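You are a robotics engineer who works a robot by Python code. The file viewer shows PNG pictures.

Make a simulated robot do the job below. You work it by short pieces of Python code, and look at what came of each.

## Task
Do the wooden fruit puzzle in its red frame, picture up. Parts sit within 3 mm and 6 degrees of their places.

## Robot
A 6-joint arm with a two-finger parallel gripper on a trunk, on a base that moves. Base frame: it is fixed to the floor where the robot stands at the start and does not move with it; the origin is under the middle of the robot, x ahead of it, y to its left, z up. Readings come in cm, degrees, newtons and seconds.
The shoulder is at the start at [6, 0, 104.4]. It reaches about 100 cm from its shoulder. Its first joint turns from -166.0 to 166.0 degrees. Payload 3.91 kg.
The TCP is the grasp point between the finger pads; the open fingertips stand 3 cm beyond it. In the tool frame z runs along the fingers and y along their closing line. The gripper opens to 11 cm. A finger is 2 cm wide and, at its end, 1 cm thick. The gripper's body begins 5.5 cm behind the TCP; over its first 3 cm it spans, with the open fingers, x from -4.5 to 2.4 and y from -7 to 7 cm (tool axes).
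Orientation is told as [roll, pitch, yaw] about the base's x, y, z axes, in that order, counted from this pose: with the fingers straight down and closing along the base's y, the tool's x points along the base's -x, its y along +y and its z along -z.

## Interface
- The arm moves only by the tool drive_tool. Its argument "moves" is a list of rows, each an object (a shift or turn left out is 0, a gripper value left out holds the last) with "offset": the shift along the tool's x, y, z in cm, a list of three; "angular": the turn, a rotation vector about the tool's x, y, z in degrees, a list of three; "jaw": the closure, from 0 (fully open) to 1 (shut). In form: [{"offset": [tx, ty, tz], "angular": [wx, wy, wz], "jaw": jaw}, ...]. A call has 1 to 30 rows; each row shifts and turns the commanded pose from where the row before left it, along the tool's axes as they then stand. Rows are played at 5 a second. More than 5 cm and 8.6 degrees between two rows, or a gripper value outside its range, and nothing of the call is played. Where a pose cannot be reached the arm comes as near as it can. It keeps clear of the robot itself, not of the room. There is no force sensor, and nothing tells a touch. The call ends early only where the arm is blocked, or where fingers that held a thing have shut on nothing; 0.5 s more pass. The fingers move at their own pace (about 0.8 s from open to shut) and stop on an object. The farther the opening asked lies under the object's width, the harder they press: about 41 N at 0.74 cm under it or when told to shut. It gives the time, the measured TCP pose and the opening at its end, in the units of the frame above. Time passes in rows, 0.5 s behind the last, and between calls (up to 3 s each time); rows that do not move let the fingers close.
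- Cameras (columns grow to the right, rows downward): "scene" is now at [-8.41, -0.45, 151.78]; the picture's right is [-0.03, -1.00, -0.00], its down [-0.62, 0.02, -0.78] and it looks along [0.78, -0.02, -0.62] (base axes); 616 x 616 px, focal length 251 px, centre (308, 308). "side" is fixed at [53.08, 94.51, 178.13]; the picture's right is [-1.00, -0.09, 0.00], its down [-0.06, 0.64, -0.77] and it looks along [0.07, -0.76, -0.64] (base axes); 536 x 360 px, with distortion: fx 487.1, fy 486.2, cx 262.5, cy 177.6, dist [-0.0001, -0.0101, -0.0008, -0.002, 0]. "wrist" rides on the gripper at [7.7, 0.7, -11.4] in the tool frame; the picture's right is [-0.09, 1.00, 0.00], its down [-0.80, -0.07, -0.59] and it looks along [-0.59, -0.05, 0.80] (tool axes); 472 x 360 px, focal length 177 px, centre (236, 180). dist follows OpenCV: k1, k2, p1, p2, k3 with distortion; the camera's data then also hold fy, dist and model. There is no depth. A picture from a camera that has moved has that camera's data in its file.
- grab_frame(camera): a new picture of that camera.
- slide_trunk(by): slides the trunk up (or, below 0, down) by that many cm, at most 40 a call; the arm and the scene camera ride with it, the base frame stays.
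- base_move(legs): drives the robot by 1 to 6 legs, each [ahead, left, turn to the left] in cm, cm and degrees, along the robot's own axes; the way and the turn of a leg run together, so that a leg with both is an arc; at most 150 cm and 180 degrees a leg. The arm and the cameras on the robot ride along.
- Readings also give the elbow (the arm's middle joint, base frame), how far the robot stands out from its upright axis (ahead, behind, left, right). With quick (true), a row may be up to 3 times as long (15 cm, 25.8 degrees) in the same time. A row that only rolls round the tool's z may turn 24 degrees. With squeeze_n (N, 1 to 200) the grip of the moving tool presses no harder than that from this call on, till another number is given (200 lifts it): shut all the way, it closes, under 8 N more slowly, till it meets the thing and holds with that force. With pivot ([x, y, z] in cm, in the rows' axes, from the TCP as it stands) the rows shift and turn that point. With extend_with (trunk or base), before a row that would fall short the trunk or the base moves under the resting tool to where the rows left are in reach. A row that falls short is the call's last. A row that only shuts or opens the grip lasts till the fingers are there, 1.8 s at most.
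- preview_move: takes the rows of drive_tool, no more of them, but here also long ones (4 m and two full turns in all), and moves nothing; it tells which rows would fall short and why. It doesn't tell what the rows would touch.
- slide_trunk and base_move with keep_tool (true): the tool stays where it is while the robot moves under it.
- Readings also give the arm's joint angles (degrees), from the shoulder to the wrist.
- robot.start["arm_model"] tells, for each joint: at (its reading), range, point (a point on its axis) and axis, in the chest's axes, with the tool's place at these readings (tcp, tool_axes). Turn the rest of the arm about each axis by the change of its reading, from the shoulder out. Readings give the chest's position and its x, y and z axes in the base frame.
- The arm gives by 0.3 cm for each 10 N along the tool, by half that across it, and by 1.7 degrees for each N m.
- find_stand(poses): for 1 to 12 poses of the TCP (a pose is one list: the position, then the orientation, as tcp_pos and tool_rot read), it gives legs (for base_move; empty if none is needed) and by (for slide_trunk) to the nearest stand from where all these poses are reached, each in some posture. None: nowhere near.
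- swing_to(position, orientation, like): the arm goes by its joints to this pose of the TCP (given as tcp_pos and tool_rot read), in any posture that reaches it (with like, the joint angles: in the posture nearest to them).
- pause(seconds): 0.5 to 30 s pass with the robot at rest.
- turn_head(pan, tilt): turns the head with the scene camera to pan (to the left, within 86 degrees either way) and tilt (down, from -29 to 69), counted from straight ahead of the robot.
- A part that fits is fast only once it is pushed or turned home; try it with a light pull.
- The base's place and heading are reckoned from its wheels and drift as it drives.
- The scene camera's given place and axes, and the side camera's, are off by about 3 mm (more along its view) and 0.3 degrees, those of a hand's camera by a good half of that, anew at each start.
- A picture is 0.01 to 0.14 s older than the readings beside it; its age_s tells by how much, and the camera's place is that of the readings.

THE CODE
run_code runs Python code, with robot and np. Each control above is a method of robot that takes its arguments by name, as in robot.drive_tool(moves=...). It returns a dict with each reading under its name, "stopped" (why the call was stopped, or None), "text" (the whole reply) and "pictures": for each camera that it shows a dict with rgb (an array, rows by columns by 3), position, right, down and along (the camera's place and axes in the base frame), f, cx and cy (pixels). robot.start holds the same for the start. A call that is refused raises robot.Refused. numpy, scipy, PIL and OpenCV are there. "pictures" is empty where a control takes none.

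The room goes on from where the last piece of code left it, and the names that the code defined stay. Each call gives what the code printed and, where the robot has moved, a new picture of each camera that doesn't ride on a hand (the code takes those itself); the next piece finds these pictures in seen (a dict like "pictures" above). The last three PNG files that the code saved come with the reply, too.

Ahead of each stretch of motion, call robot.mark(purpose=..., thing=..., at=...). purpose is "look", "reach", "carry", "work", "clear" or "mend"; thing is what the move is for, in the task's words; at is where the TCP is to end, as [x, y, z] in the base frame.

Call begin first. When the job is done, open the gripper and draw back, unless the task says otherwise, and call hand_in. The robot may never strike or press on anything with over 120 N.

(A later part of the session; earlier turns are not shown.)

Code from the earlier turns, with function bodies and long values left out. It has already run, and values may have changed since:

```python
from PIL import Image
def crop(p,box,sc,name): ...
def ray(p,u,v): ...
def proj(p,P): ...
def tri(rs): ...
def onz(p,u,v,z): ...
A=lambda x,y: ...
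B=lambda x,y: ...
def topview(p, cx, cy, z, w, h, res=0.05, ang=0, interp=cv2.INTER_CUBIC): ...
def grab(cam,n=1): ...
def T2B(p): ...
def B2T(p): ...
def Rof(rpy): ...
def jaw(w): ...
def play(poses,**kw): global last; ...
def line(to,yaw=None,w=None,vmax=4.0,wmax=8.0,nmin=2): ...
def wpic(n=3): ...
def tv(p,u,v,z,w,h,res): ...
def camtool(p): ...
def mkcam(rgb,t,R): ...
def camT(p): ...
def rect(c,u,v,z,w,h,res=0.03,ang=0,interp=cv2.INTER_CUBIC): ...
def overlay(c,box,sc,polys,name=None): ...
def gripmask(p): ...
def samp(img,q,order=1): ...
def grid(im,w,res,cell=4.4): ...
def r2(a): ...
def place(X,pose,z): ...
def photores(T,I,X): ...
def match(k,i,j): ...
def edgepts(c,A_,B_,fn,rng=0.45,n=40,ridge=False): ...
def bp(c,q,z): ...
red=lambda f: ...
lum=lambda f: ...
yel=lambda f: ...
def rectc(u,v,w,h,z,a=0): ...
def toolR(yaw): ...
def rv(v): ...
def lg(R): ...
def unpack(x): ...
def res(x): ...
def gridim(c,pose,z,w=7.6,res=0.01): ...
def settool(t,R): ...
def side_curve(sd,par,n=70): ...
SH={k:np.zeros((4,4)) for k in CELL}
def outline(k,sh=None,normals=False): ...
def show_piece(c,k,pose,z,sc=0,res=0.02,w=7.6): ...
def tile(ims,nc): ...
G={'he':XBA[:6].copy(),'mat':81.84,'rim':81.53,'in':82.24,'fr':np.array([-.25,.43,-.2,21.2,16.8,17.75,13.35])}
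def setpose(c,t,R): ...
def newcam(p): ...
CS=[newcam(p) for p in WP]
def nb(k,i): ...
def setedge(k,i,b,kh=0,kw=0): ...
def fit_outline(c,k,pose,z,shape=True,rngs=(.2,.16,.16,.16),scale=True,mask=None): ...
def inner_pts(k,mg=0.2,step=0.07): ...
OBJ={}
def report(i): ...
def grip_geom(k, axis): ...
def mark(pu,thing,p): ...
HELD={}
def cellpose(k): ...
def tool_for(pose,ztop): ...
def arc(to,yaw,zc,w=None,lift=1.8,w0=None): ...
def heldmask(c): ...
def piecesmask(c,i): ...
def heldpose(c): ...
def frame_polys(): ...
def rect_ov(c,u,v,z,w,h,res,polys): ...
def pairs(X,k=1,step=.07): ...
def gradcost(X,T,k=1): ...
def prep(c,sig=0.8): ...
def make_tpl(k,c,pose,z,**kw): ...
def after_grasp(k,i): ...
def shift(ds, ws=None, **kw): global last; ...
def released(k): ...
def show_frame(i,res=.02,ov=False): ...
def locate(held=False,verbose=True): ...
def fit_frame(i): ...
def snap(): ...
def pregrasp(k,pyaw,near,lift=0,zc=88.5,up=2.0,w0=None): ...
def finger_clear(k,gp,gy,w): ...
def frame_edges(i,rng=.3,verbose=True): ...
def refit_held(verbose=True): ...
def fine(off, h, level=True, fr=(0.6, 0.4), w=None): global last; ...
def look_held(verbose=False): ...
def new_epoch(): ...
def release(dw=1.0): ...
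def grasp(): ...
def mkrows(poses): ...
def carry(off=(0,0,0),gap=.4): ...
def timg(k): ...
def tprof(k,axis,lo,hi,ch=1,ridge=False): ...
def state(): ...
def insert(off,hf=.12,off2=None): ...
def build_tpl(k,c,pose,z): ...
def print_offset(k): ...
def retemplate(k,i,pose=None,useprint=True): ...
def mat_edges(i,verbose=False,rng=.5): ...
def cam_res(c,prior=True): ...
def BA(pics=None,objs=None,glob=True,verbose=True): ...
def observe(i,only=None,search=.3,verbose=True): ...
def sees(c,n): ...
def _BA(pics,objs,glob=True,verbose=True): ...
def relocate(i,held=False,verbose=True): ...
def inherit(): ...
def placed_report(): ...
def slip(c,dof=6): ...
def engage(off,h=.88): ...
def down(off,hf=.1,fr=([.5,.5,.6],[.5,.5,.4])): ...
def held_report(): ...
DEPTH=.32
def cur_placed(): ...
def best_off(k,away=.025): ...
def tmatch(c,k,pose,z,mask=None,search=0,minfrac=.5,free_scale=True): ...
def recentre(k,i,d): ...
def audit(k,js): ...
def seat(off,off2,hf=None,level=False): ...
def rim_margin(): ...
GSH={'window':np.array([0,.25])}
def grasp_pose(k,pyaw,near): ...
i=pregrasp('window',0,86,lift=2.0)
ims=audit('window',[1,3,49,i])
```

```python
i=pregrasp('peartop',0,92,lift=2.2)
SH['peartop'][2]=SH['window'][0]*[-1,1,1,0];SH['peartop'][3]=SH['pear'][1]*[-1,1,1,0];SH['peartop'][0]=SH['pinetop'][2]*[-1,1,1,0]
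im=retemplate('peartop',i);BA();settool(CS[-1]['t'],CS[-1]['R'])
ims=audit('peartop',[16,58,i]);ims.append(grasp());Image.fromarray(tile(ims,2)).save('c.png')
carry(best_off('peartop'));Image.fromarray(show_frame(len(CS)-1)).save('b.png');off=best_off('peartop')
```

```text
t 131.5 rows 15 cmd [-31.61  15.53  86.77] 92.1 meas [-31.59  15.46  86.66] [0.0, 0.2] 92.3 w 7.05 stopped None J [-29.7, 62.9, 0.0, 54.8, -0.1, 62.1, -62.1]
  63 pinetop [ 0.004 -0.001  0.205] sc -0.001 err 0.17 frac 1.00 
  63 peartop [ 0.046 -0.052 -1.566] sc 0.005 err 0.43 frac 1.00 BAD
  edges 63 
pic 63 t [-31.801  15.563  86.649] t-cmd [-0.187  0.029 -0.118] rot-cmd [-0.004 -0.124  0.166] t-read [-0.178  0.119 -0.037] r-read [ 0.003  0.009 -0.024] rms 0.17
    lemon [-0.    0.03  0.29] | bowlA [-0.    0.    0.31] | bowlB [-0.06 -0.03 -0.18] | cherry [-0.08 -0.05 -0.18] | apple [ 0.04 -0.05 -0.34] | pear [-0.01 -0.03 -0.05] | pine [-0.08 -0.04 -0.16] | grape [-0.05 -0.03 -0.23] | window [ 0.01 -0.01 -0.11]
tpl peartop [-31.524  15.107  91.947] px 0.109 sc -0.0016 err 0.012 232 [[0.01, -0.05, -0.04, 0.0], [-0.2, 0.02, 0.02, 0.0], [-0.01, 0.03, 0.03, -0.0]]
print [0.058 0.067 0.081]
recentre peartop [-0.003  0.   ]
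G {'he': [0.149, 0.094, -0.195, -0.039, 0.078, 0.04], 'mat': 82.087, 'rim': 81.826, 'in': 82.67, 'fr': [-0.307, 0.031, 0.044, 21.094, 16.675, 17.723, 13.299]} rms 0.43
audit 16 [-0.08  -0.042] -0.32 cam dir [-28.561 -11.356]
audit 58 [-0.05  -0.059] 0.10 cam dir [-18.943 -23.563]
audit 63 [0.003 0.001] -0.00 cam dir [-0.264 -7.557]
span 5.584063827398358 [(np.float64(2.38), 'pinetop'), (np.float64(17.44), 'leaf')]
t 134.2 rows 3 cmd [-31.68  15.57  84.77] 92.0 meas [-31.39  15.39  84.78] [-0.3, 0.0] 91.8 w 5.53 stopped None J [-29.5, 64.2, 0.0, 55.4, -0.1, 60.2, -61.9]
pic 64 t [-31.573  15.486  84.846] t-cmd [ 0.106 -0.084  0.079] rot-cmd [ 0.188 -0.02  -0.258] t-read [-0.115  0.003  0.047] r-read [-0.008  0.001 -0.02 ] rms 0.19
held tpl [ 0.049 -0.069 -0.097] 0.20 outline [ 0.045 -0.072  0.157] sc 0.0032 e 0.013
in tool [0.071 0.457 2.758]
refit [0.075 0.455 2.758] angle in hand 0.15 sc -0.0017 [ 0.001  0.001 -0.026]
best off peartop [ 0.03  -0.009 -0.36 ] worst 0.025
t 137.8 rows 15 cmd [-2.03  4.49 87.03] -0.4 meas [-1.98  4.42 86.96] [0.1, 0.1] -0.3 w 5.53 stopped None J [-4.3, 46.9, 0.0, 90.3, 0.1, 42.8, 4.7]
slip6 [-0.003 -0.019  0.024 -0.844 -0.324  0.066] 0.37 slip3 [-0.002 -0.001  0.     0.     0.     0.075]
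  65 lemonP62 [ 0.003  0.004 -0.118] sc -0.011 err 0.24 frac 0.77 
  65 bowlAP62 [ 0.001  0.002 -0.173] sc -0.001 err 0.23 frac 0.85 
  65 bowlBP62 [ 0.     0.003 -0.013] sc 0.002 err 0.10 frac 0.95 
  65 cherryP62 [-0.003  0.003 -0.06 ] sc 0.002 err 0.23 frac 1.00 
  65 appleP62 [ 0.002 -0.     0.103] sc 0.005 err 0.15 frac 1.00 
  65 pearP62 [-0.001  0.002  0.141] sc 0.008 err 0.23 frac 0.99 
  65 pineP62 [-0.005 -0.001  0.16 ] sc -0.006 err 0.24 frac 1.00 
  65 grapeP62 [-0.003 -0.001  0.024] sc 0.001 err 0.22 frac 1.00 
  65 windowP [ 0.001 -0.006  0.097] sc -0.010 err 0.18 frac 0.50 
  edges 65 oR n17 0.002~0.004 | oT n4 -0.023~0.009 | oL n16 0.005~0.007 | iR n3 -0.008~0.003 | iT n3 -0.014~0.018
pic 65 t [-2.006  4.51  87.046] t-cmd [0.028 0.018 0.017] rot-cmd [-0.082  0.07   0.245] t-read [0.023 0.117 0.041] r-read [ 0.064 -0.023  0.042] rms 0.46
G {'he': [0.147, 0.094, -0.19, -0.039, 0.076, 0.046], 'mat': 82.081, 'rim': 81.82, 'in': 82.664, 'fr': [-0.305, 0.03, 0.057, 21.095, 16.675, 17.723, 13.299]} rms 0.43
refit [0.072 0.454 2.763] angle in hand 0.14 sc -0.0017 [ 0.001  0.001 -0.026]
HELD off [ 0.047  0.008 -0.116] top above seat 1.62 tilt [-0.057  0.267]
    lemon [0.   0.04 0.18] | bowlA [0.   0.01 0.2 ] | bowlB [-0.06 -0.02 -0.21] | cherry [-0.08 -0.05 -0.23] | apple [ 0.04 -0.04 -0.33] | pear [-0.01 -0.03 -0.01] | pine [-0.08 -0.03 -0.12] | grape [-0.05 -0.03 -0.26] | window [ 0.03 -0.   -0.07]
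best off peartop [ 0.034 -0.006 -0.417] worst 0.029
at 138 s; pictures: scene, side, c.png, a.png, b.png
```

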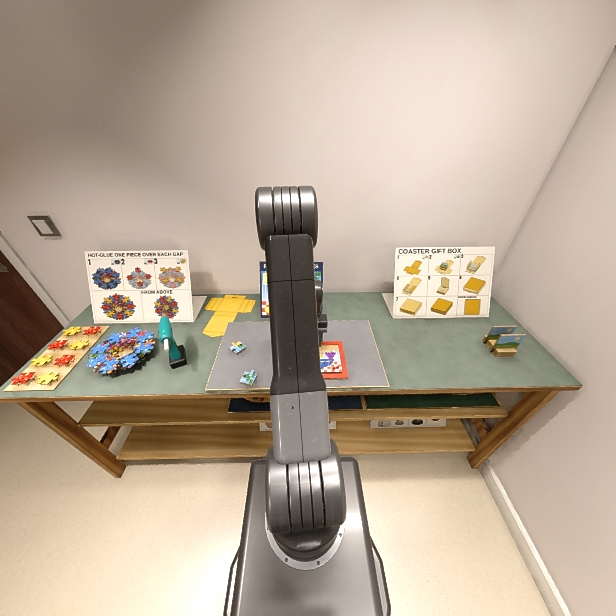

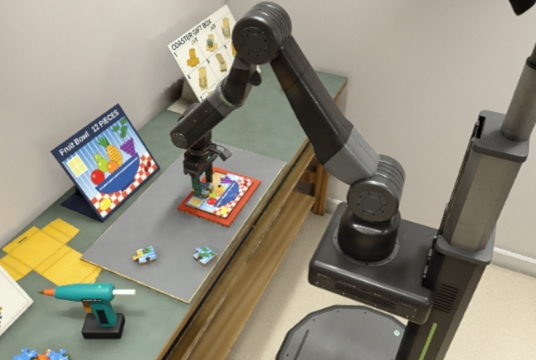

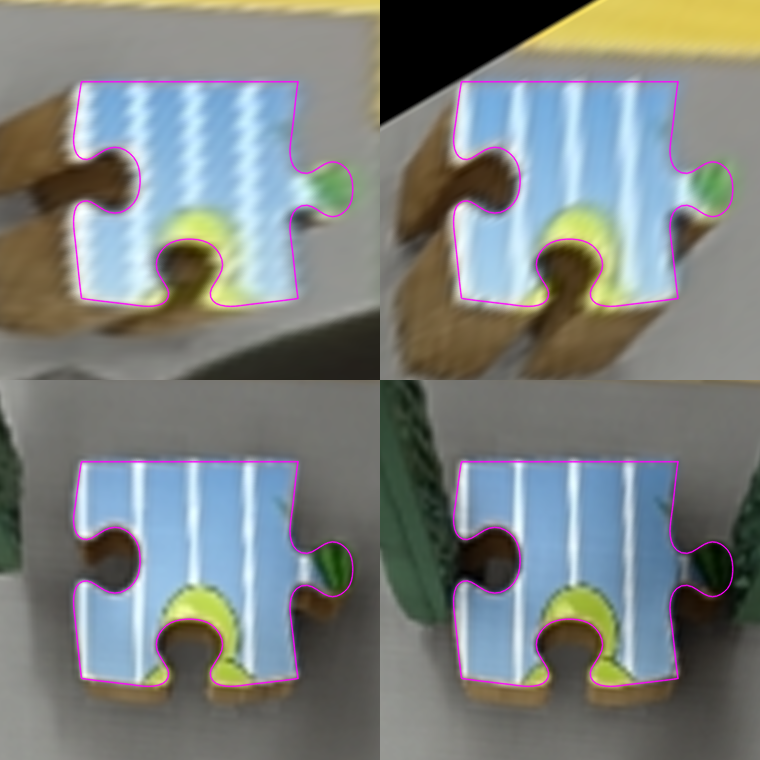

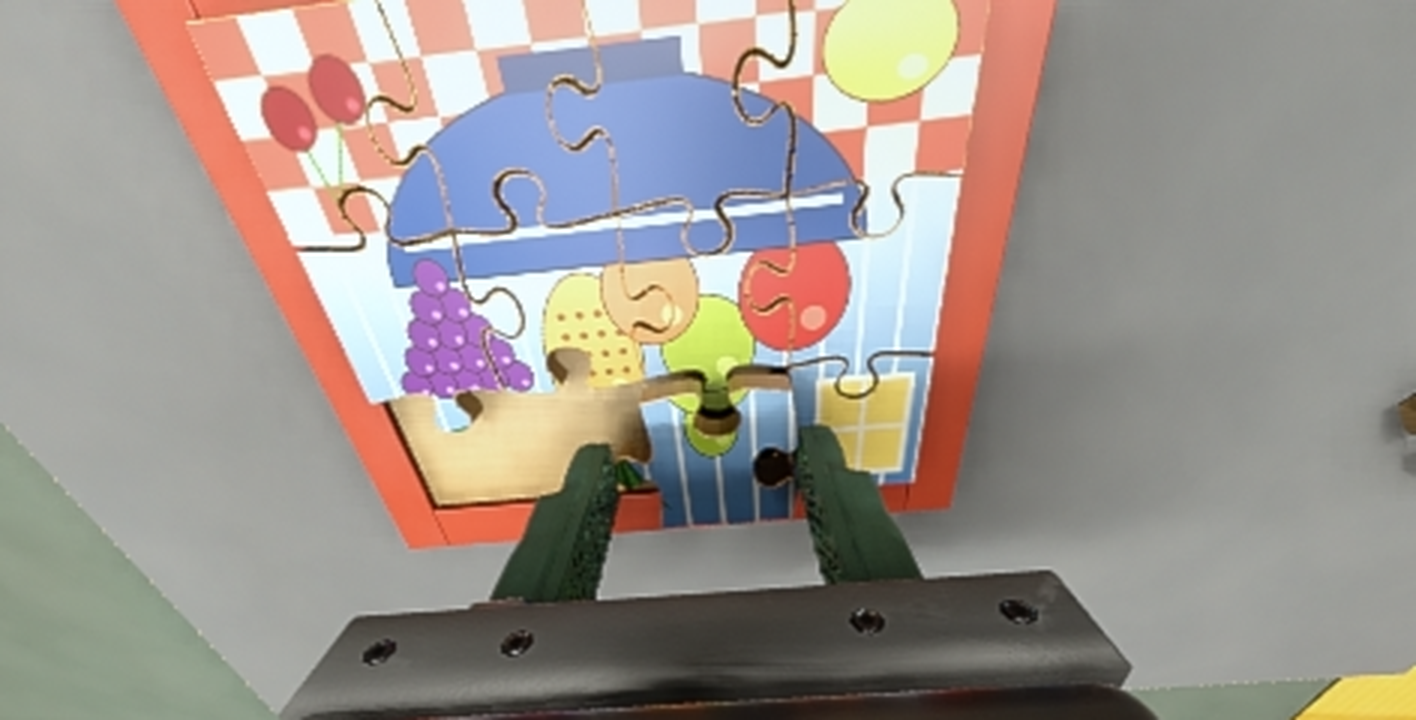

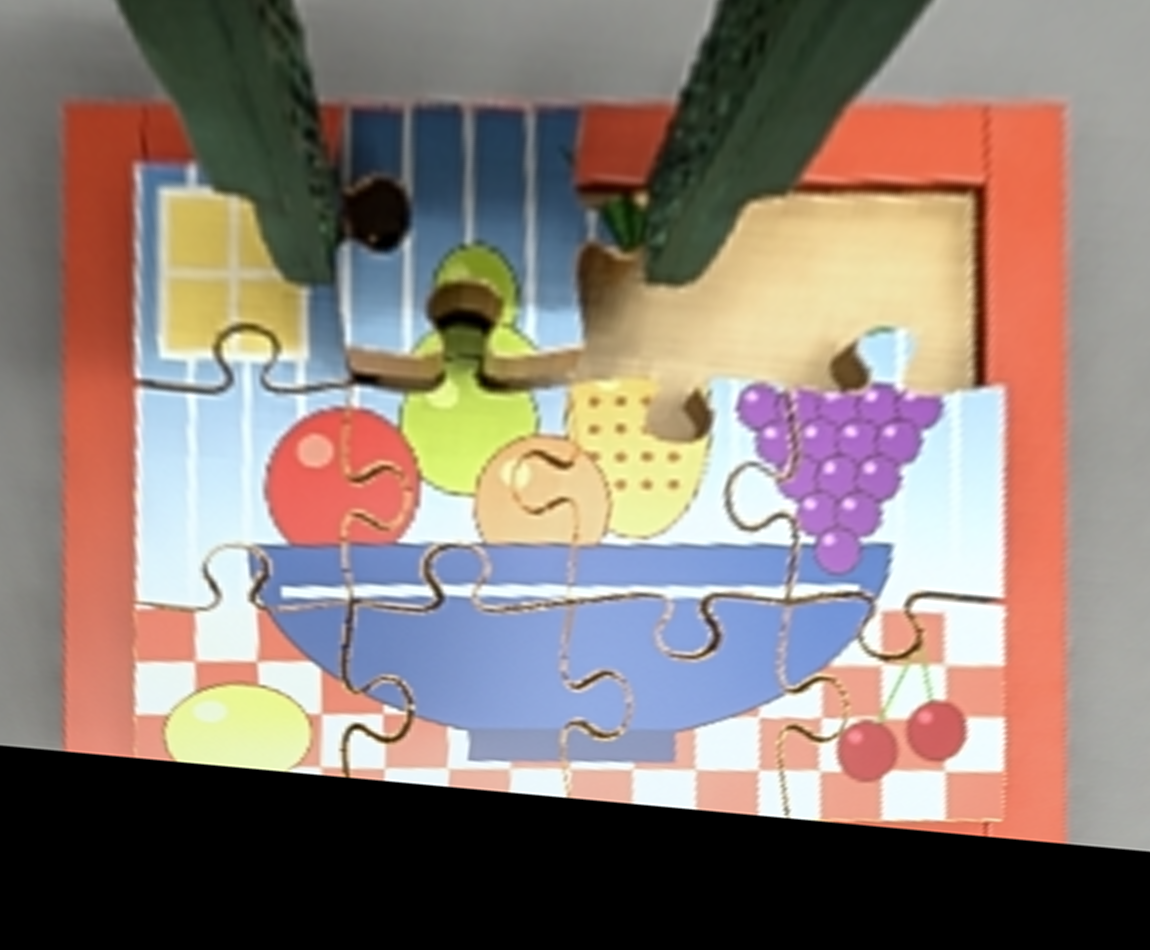

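```python
if seat([.03,.0,-.15],[-.04,-.05,-.1]) and rim_margin()>.04: print(release())
```

```text
t 138.9 moved [-0.017 -0.008 -0.739] w 5.53 stopped None J [-4.2, 47.8, 0.0, 90.3, 0.1, 41.9, 4.6]
slip6 [-0.003 -0.019  0.024 -0.891 -0.328  0.066] 0.37 slip3 [-0.001 -0.001  0.     0.     0.     0.074]
pic 66 t [-1.892  4.528 86.241] t-cmd [ 0.129  0.026 -0.064] rot-cmd [-0.085  0.126  0.059] t-read [ 0.09  -0.029 -0.007] r-read [ 0.008  0.023 -0.02 ] rms 0.37
HELD off [ 0.156  0.026 -0.057] top above seat 0.82 tilt [-0.059  0.314]
    lemon [0.01 0.05 0.03] | bowlA [0.01 0.02 0.38] | bowlB [-0.05 -0.   -0.19] | cherry [-0.08 -0.03 -0.21] | apple [ 0.06 -0.03 -0.08] | pear [ 0.05 -0.03 -1.12] | pine [ 0.   -0.05 -0.21] | grape [-0.04 -0.02 -0.24] | window [0.05 0.03 0.29]
ENGAGED
t 139.5 moved [-0.196 -0.076 -0.339] w 5.53 stopped None J [-4.5, 48.2, 0.0, 90.4, 0.1, 41.4, 4.9]
slip6 [-0.003 -0.018  0.021 -0.865 -0.402  0.06 ] 0.36 slip3 [-0.001 -0.001  0.     0.     0.     0.074]
pic 67 t [-2.108  4.491 85.926] t-cmd [-0.02   0.039  0.024] rot-cmd [-0.063  0.078  0.016] t-read [-0.052 -0.061 -0.014] r-read [-0.001  0.025  0.001] rms 0.48
HELD off [-0.057 -0.01  -0.084] top above seat 0.50 tilt [-0.037  0.266]
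    lemon [0.01 0.06 0.13] | bowlA [0.   0.03 0.23] | bowlB [-0.06 -0.   -0.24] | cherry [-0.08 -0.03 -0.2 ] | apple [ 0.06 -0.02 -0.12] | pear [ 0.03 -0.02 -0.4 ] | pine [ 0.   -0.05 -0.27] | grape [-0.04 -0.02 -0.28] | window(old) [0.05 0.03 0.29]
DOWN
rim margin [4.275 0.091]
t 140.3 cmd [-2.11  4.49 85.93] meas [-2.07  4.54 85.99] [0.0, 0.3] -0.5 w 6.55 stopped None J [-4.5, 48.1, 0.0, 90.4, 0.0, 41.5, 5.4]
  68 lemonP68 [0.003 0.005 0.068] sc -0.012 err 0.26 frac 0.74 
  68 bowlAP68 [-0.     0.001  0.01 ] sc 0.001 err 0.24 frac 0.82 
  68 bowlBP68 [-0.     0.001 -0.001] sc 0.001 err 0.10 frac 0.93 
  68 cherryP68 [-0.002  0.001 -0.008] sc 0.004 err 0.24 frac 1.00 
  68 appleP68 [-0.004  0.001  0.026] sc 0.006 err 0.15 frac 1.00 
  68 pearP68 [-0.001  0.009  0.012] sc 0.012 err 0.24 frac 1.00 
  68 pineP68 [ 0.    -0.004 -0.015] sc -0.006 err 0.24 frac 1.00 
  68 grapeP68 [ 0.    -0.    -0.002] sc 0.000 err 0.23 frac 1.00 
  68 peartopP [ 0.002 -0.002  0.005] sc -0.005 err 0.23 frac 1.00 
  edges 68 oR n17 -0.000~0.007 | oT n11 -0.008~0.010 | oL n16 -0.000~0.006 | iR n3 -0.002~0.002 | iT n3 -0.033~0.017
pic 68 t [-2.124  4.485 85.962] t-cmd [-0.016 -0.006  0.036] rot-cmd [-0.156  0.072 -0.461] t-read [ 0.005  0.03  -0.018] r-read [ 0.069  0.034 -0.077] rms 0.51
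    lemon [0.   0.06 0.08] | bowlA [0.01 0.03 0.4 ] | bowlB [-0.05  0.01 -0.17] | cherry [-0.08 -0.02 -0.2 ] | apple [ 0.06 -0.02 -0.14] | pear [ 0.02 -0.02  0.11] | pine [-0.   -0.04 -0.25] | grape [-0.04 -0.01 -0.23] | window(old) [0.05 0.03 0.29] | peartop [-0.02  0.08  0.13]
True
at 140 s; pictures: scene, side, a.png, b.png
```

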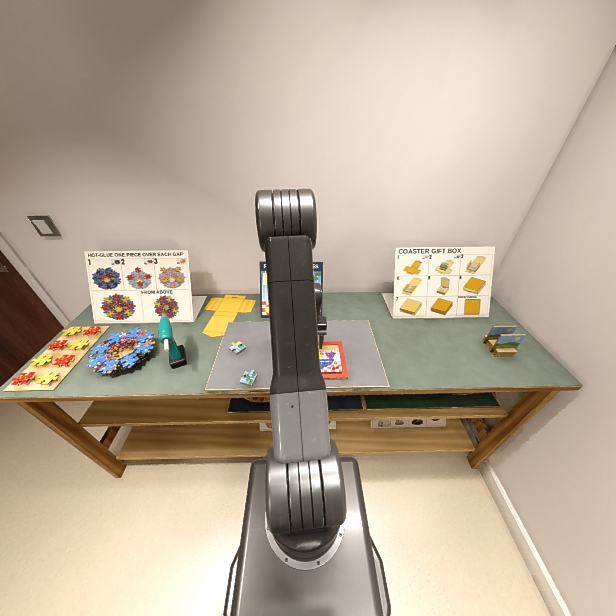

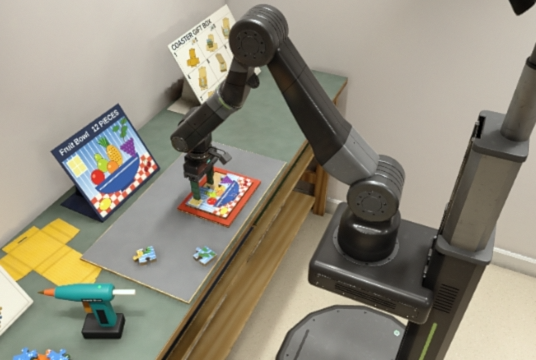

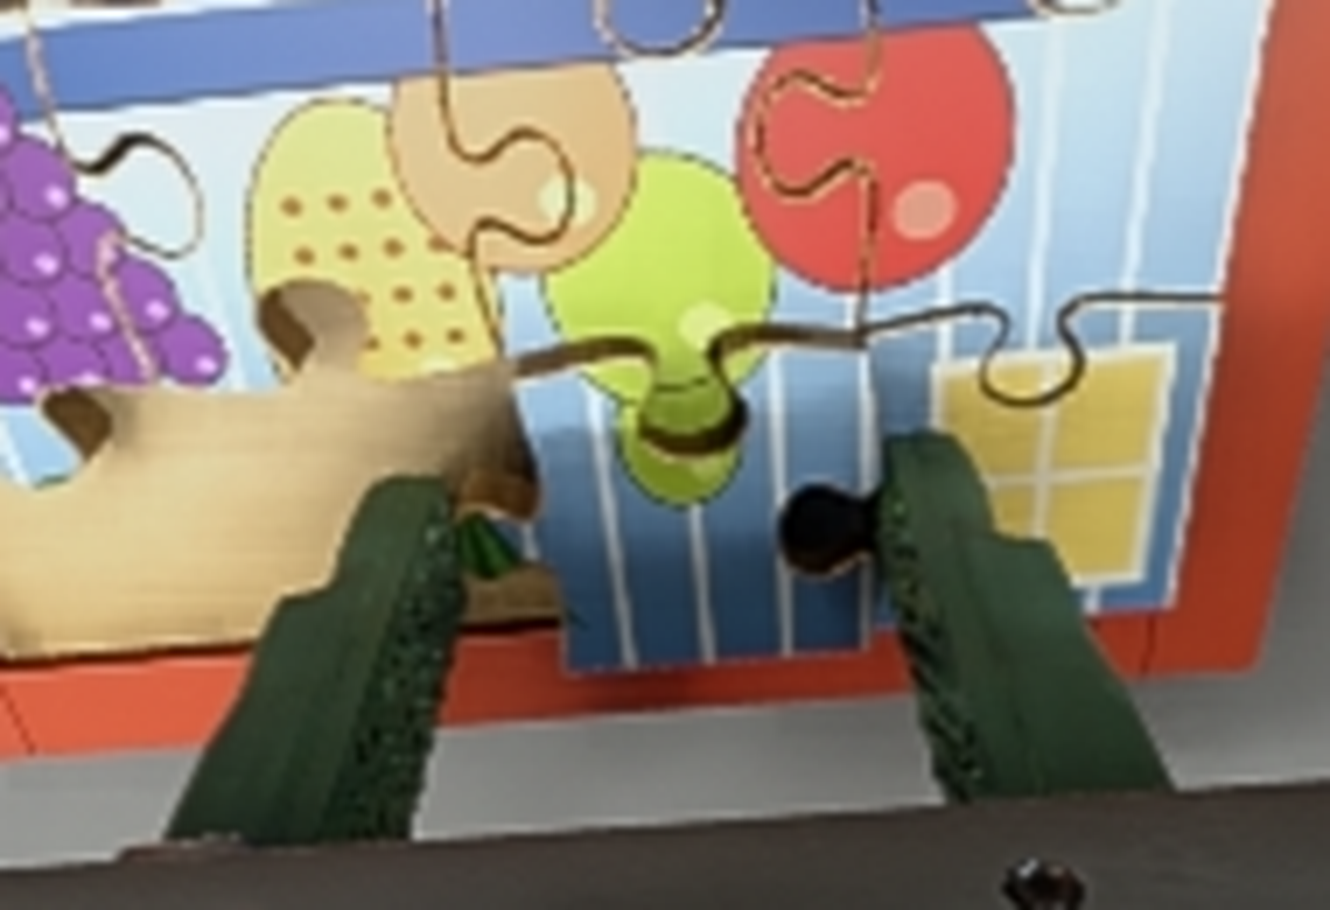

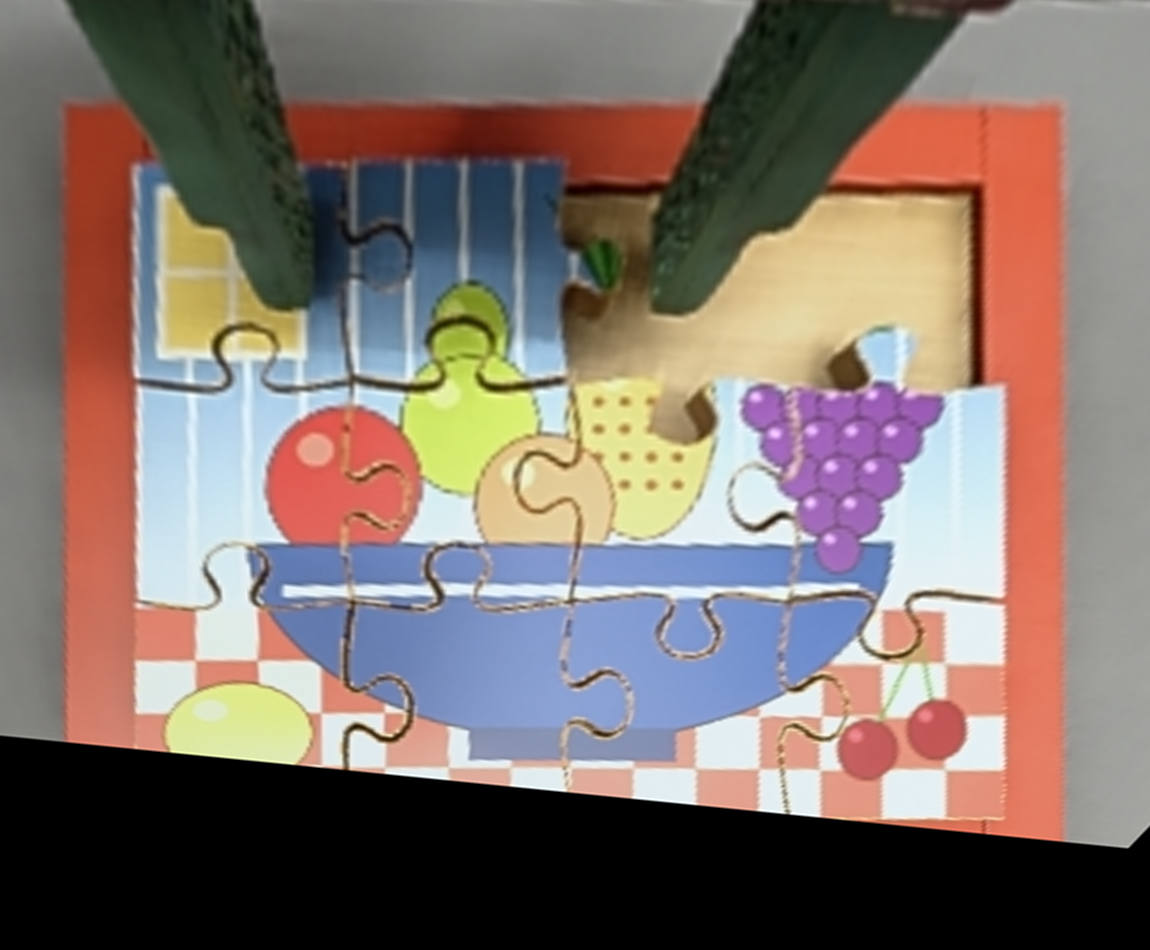

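```python
i=pregrasp('pinetop',90,-42,lift=2.0)
im=retemplate('pinetop',i);BA();settool(CS[-1]['t'],CS[-1]['R'])
ims=audit('pinetop',[3,16,63,i]);ims.append(grasp());Image.fromarray(tile(ims,3)).save('c.png')
carry(best_off('pinetop'));Image.fromarray(show_frame(len(CS)-1)).save('b.png');off=best_off('pinetop')
```

```text
t 142.9 rows 10 cmd [-29.71   6.25  86.76] -42.3 meas [-29.89   5.9   86.48] [-0.2, 0.0] -41.9 w 6.85 stopped None J [-32.8, 53.6, 0.0, 76.1, -0.1, 50.4, 75.1]
  69 leaf [ 0.011  0.002 -0.089] sc -0.000 err 0.15 frac 1.00 
  69 pinetop [ 0.013  0.013 -0.055] sc -0.002 err 0.22 frac 1.00 
  69 lemonP68 [ 0.041 -0.005  0.576] sc -0.005 err 0.26 frac 1.00 
  69 bowlAP68 [ 0.038  0.007 -0.109] sc -0.002 err 0.28 frac 1.00 
  69 bowlBP68 [ 0.032 -0.006  0.301] sc -0.006 err 0.29 frac 1.00 
  69 cherryP68 [ 0.036  0.019 -1.042] sc 0.019 err 0.31 frac 1.00 
  69 pineP68 [-0.013 -0.009 -0.342] sc -0.014 err 0.19 frac 0.52 
  69 grapeP68 [0.013 0.063 0.536] sc 0.017 err 0.36 frac 0.46 
  edges 69 oL n8 0.015~0.007 | oB n25 0.005~0.013
pic 69 t [-29.965   5.966  86.537] t-cmd [-0.257 -0.289 -0.224] rot-cmd [-0.023 -0.268  0.471] t-read [-0.109  0.037  0.037] r-read [ 0.051 -0.099  0.041] rms 0.49
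    lemon [0.01 0.06 0.22] | bowlA [0.01 0.03 0.39] | bowlB [-0.05  0.01 -0.16] | cherry [-0.08 -0.02 -0.23] | apple [ 0.06 -0.02 -0.14] | pear [ 0.02 -0.02  0.11] | pine [-0.   -0.04 -0.3 ] | grape [-0.04 -0.01 -0.23] | window(old) [0.05 0.03 0.29] | peartop [-0.02  0.08  0.13]
tpl pinetop [-29.236   5.95  227.996] px 0.114 sc -0.0055 err 0.017 230 [[0.13, -0.05, -0.03, -0.0], [-0.01, -0.03, -0.03, -0.01], [0.05, 0.04, 0.03, -0.0]]
print [0.07  0.083]
recentre pinetop [0.007 0.   ]
G {'he': [0.15, 0.094, -0.191, -0.039, 0.069, 0.042], 'mat': 82.087, 'rim': 81.824, 'in': 82.669, 'fr': [-0.305, 0.029, 0.05, 21.095, 16.674, 17.724, 13.3]} rms 0.43
audit 3 [-0.05   0.013] -0.37 cam dir [-14.942   2.844]
audit 16 [0.014 0.05 ] -0.71 cam dir [ 7.181 20.26 ]
audit 63 [-0.034  0.001] -0.46 cam dir [-10.312  -2.248]
audit 69 [-0.006 -0.001] -0.01 cam dir [ 8.334 -1.336]
span 5.523515557411619 [(np.float64(8.3), 'leaf'), (np.float64(14.87), 'frame')]
t 145.5 rows 3 cmd [-29.68   6.33  84.77] -42.0 meas [-29.58   6.41  84.73] [0.1, 0.3] -42.3 w 5.42 stopped None J [-32.2, 55.5, 0.0, 75.6, 0.3, 48.7, 74.6]
pic 70 t [-29.676   6.442  84.801] t-cmd [0.006 0.114 0.034] rot-cmd [-0.029  0.142 -0.267] t-read [-0.129  0.038  0.085] r-read [ 0.08  -0.14  -0.013] rms 0.59
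held tpl [-0.055  0.04   0.621] 0.17 outline [-0.054  0.019  0.107] sc -0.0078 e 0.018
in tool [ 0.096 -0.613  2.714]
refit [ 0.088 -0.607  2.714] angle in hand 0.90 sc 0.0012 [ 0.001 -0.001 -0.002]
best off pinetop [ 0.015  0.025 -0.557] worst 0.054
t 150.5 rows 19 cmd [ 1.8   3.86 86.98] 88.6 meas [ 1.92  3.83 87.21] [-0.3, 0.2] 88.5 w 5.42 stopped None J [0.1, 46.5, 0.0, 91.1, -0.4, 42.1, -88.1]
slip6 [-0.003 -0.002  0.003  0.072  0.068 -0.02 ] 0.19 slip3 [-0.004 -0.002  0.     0.     0.     0.012]
  71 bowlAP68 [ 0.003  0.019 -0.136] sc 0.009 err 0.18 frac 0.58 
  71 bowlBP68 [ 0.002 -0.007 -0.06 ] sc 0.002 err 0.19 frac 1.00 
  71 cherryP68 [ 0.003 -0.005 -0.119] sc 0.000 err 0.19 frac 1.00 
  71 grapeP68 [ 0.013 -0.008 -0.181] sc 0.003 err 0.22 frac 1.00 
  71 peartopP [ 0.    -0.002 -0.528] sc -0.006 err 0.22 frac 0.48 
  edges 71 oR n19 -0.011~0.010 | oT n9 0.008~0.005 | oB n18 -0.003~0.003 | iR n4 0.013~0.004
pic 71 t [ 1.97   3.837 87.129] t-cmd [ 0.172 -0.018  0.145] rot-cmd [ 0.07  -0.255 -0.045] t-read [ 0.036  0.05  -0.05 ] r-read [-0.083 -0.004 -0.005] rms 0.38
G {'he': [0.154, 0.094, -0.195, -0.04, 0.063, 0.04], 'mat': 82.093, 'rim': 81.828, 'in': 82.672, 'fr': [-0.305, 0.029, 0.057, 21.094, 16.675, 17.723, 13.3]} rms 0.43
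refit [ 0.093 -0.605  2.706] angle in hand 0.90 sc 0.0010 [ 0.001 -0.001  0.001]
HELD off [ 0.198  0.009 -0.593] top above seat 1.75 tilt [ 0.171 -0.147]
    lemon [0.02 0.05 0.32] | bowlA [0.02 0.03 0.38] | bowlB [-0.04  0.   -0.13] | cherry [-0.07 -0.02 -0.26] | apple [ 0.07 -0.02 -0.04] | pear [ 0.03 -0.02  0.18] | pine [ 0.01 -0.04 -0.37] | grape [-0.02 -0.01 -0.29] | window(old) [0.05 0.03 0.29] | peartop [-0.01  0.08  0.04]
best off pinetop [ 0.026  0.02  -0.589] worst 0.051
at 151 s; pictures: scene, side, c.png, a.png, b.png
```

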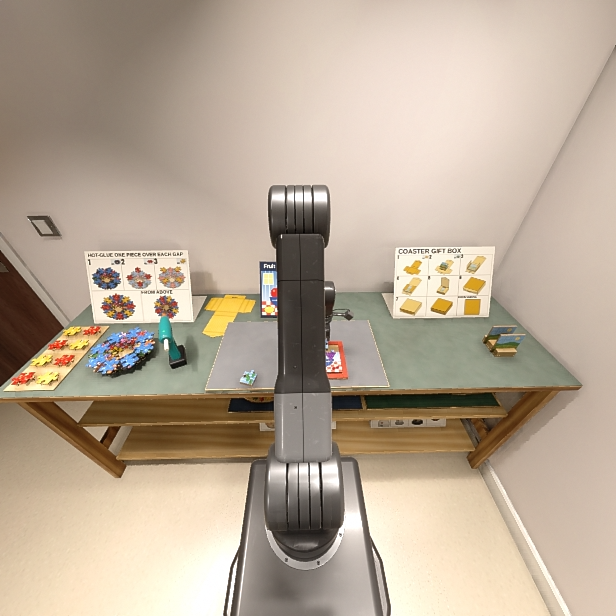

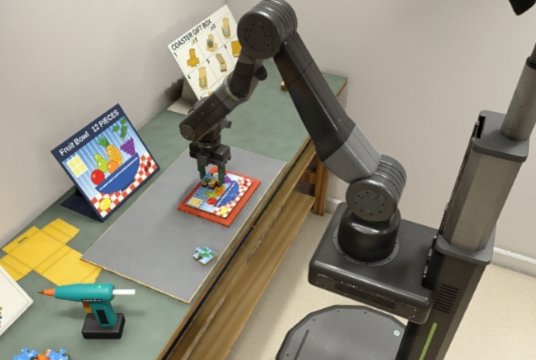

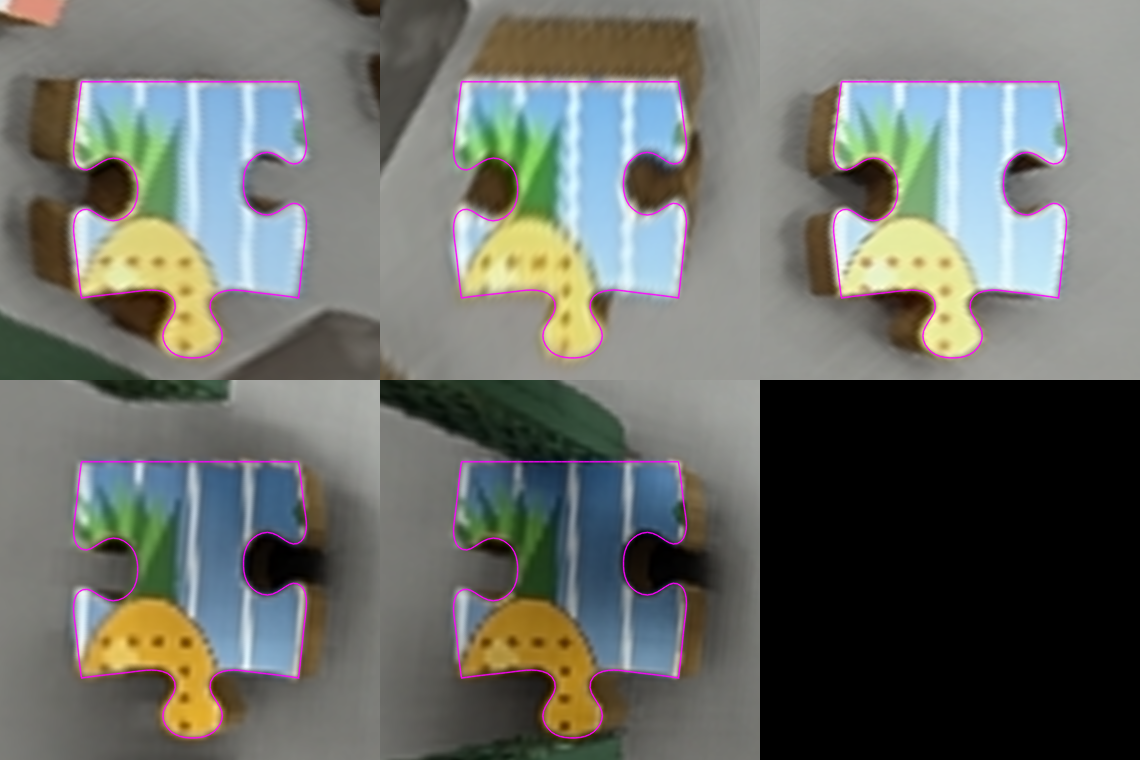

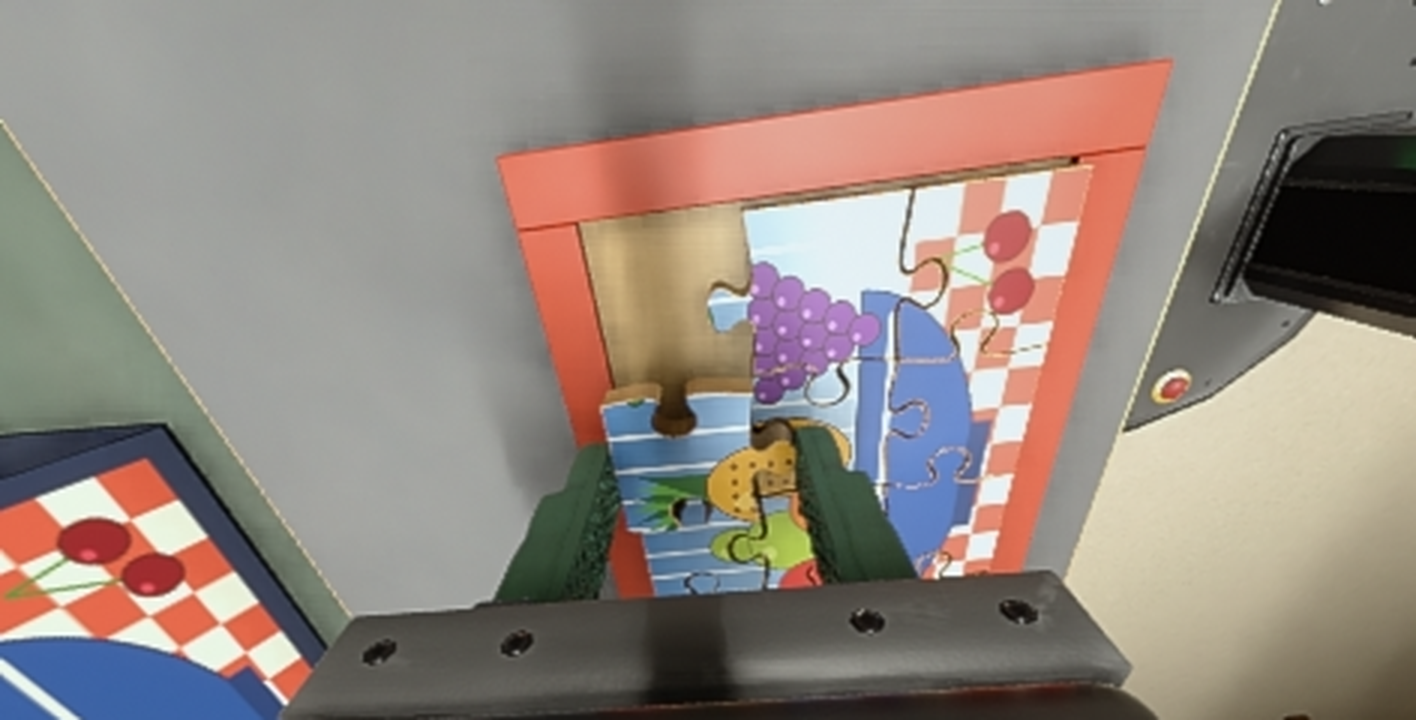

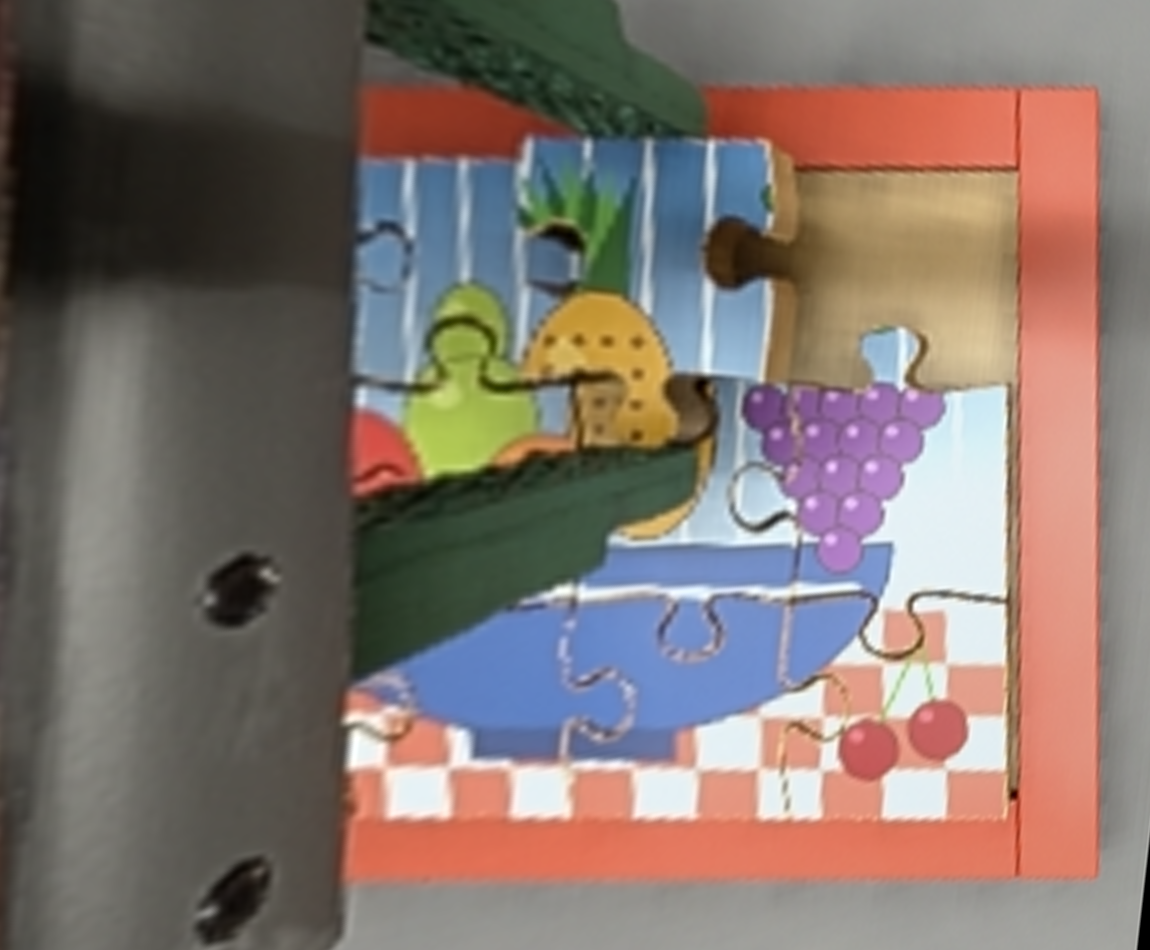

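```python
recentre('pinetop',69,[-.01,0,-.45]);BA(verbose=False);refit_held();held_report()
if seat([.025,.02,-.6],[-.03,-.03,-.3]) and rim_margin()>.04: print(release())
```

```text
refit [ 0.084 -0.605  2.705] angle in hand 0.47 sc 0.0019 [ 0.002 -0.001  0.006]
HELD off [ 0.189  0.009 -1.023] top above seat 1.75 tilt [ 0.171 -0.146]
    lemon [0.02 0.05 0.32] | bowlA [0.02 0.03 0.38] | bowlB [-0.04  0.   -0.13] | cherry [-0.07 -0.02 -0.26] | apple [ 0.07 -0.02 -0.04] | pear [ 0.03 -0.02  0.18] | pine [ 0.01 -0.04 -0.37] | grape [-0.02 -0.01 -0.29] | window(old) [0.05 0.03 0.29] | peartop [-0.01  0.08  0.04]
t 151.3 moved [-0.16   0.01  -0.401] w 5.42 stopped None J [-0.1, 47.0, 0.0, 91.1, -0.3, 41.7, -88.5]
slip6 [-0.001 -0.002  0.006  0.029  0.063 -0.011] 0.2 slip3 [-0.004 -0.002  0.     0.     0.    -0.005]
pic 72 t [ 1.821  3.873 86.709] t-cmd [ 0.012  0.031 -0.017] rot-cmd [ 0.005 -0.272  0.128] t-read [0.092 0.052 0.072] r-read [ 0.014 -0.004 -0.073] rms 0.36
HELD off [ 0.036  0.048 -0.472] top above seat 1.33 tilt [ 0.09  -0.154]
    lemon [0.02 0.05 0.32] | bowlA [0.02 0.03 0.36] | bowlB [-0.04  0.   -0.16] | cherry [-0.06 -0.02 -0.25] | apple [ 0.07 -0.02 -0.04] | pear [ 0.03 -0.02  0.18] | pine [ 0.01 -0.04 -0.37] | grape [-0.02 -0.01 -0.27] | window(old) [0.05 0.03 0.29] | peartop [-0.01  0.08  0.06]
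t 152.2 moved [-0.011 -0.028 -0.452] w 5.42 stopped None J [0.0, 47.5, 0.0, 91.2, -0.3, 41.1, -88.5]
slip6 [-0.001 -0.002  0.006  0.045  0.046 -0.021] 0.2 slip3 [-0.004 -0.002  0.     0.     0.    -0.006]
pic 73 t [ 1.848  3.865 86.238] t-cmd [ 0.038  0.02  -0.019] rot-cmd [ 0.049 -0.292 -0.033] t-read [0.113 0.04  0.03 ] r-read [ 0.035 -0.026 -0.03 ] rms 0.26
HELD off [ 0.064  0.042 -0.505] top above seat 0.86 tilt [ 0.134 -0.173]
    lemon(old) [0.02 0.05 0.32] | bowlA [ 0.03  0.04 -0.03] | bowlB [-0.03 -0.   -0.2 ] | cherry [-0.06 -0.03 -0.27] | apple(old) [ 0.07 -0.02 -0.04] | pear(old) [ 0.03 -0.02  0.18] | pine(old) [ 0.01 -0.04 -0.37] | grape [-0.01 -0.02 -0.36] | window(old) [0.05 0.03 0.29] | peartop [0.   0.07 0.4 ]
ENGAGED
t 152.8 moved [-0.092 -0.073 -0.326] w 5.42 stopped None J [-0.2, 47.9, 0.0, 91.3, -0.4, 40.7, -88.4]
slip6 [-0.001 -0.002  0.006  0.064  0.036 -0.028] 0.2 slip3 [-0.004 -0.002  0.     0.     0.    -0.004]
pic 74 t [ 1.757  3.82  85.914] t-cmd [0.    0.028 0.003] rot-cmd [ 0.033 -0.293 -0.199] t-read [ 0.051  0.059 -0.028] r-read [ 0.003 -0.023 -0.043] rms 0.26
HELD off [-0.028 -0.003 -0.499] top above seat 0.54 tilt [ 0.117 -0.174]
    lemon(old) [0.02 0.05 0.32] | bowlA [0.03 0.03 0.03] | bowlB [-0.03 -0.01 -0.24] | cherry [-0.06 -0.03 -0.27] | apple(old) [ 0.07 -0.02 -0.04] | pear(old) [ 0.03 -0.02  0.18] | pine(old) [ 0.01 -0.04 -0.37] | grape [-0.02 -0.03 -0.28] | window(old) [0.05 0.03 0.29] | peartop [0.   0.07 0.25]
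DOWN
rim margin [4.352 0.069]
t 153.6 cmd [ 1.76  3.82 85.91] meas [ 1.71  3.74 85.98] [0.1, 0.3] 89.1 w 6.38 stopped None J [-0.2, 47.8, 0.0, 91.2, -0.4, 40.8, -88.4]
  75 bowlBP75 [-0.003  0.003  0.047] sc 0.004 err 0.18 frac 0.94 
  75 cherryP75 [ 0.     0.    -0.002] sc -0.000 err 0.21 frac 1.00 
  75 pineP75 [ 0.004 -0.     0.011] sc -0.003 err 0.22 frac 0.43 
  75 grapeP75 [ 0.     0.001 -0.009] sc 0.002 err 0.23 frac 1.00 
  75 peartopP75 [ 0.006 -0.    -0.007] sc -0.006 err 0.19 frac 0.68 
  75 pinetopP [ 0. -0. -0.] sc -0.003 err 0.18 frac 1.00 
  edges 75 oR n19 -0.003~0.011 | oT n8 -0.002~0.004 | oB n17 0.000~0.005 | iR n4 0.009~0.003
pic 75 t [ 1.753  3.815 85.949] t-cmd [-0.004 -0.006  0.035] rot-cmd [-0.031 -0.296 -0.008] t-read [ 0.045  0.07  -0.033] r-read [ 0.015 -0.03  -0.052] rms 0.26
    lemon(old) [0.02 0.05 0.32] | bowlA(old) [0.03 0.03 0.03] | bowlB [-0.03 -0.   -0.28] | cherry [-0.06 -0.03 -0.26] | apple(old) [ 0.07 -0.02 -0.04] | pear(old) [ 0.03 -0.02  0.18] | pine [ 0.03 -0.04 -0.43] | grape [-0.02 -0.03 -0.26] | window(old) [0.05 0.03 0.29] | peartop [0.   0.06 0.24] | pinetop [ 0.02 -0.02 -0.5 ]
True
at 154 s; pictures: scene, side, a.png, b.png
```

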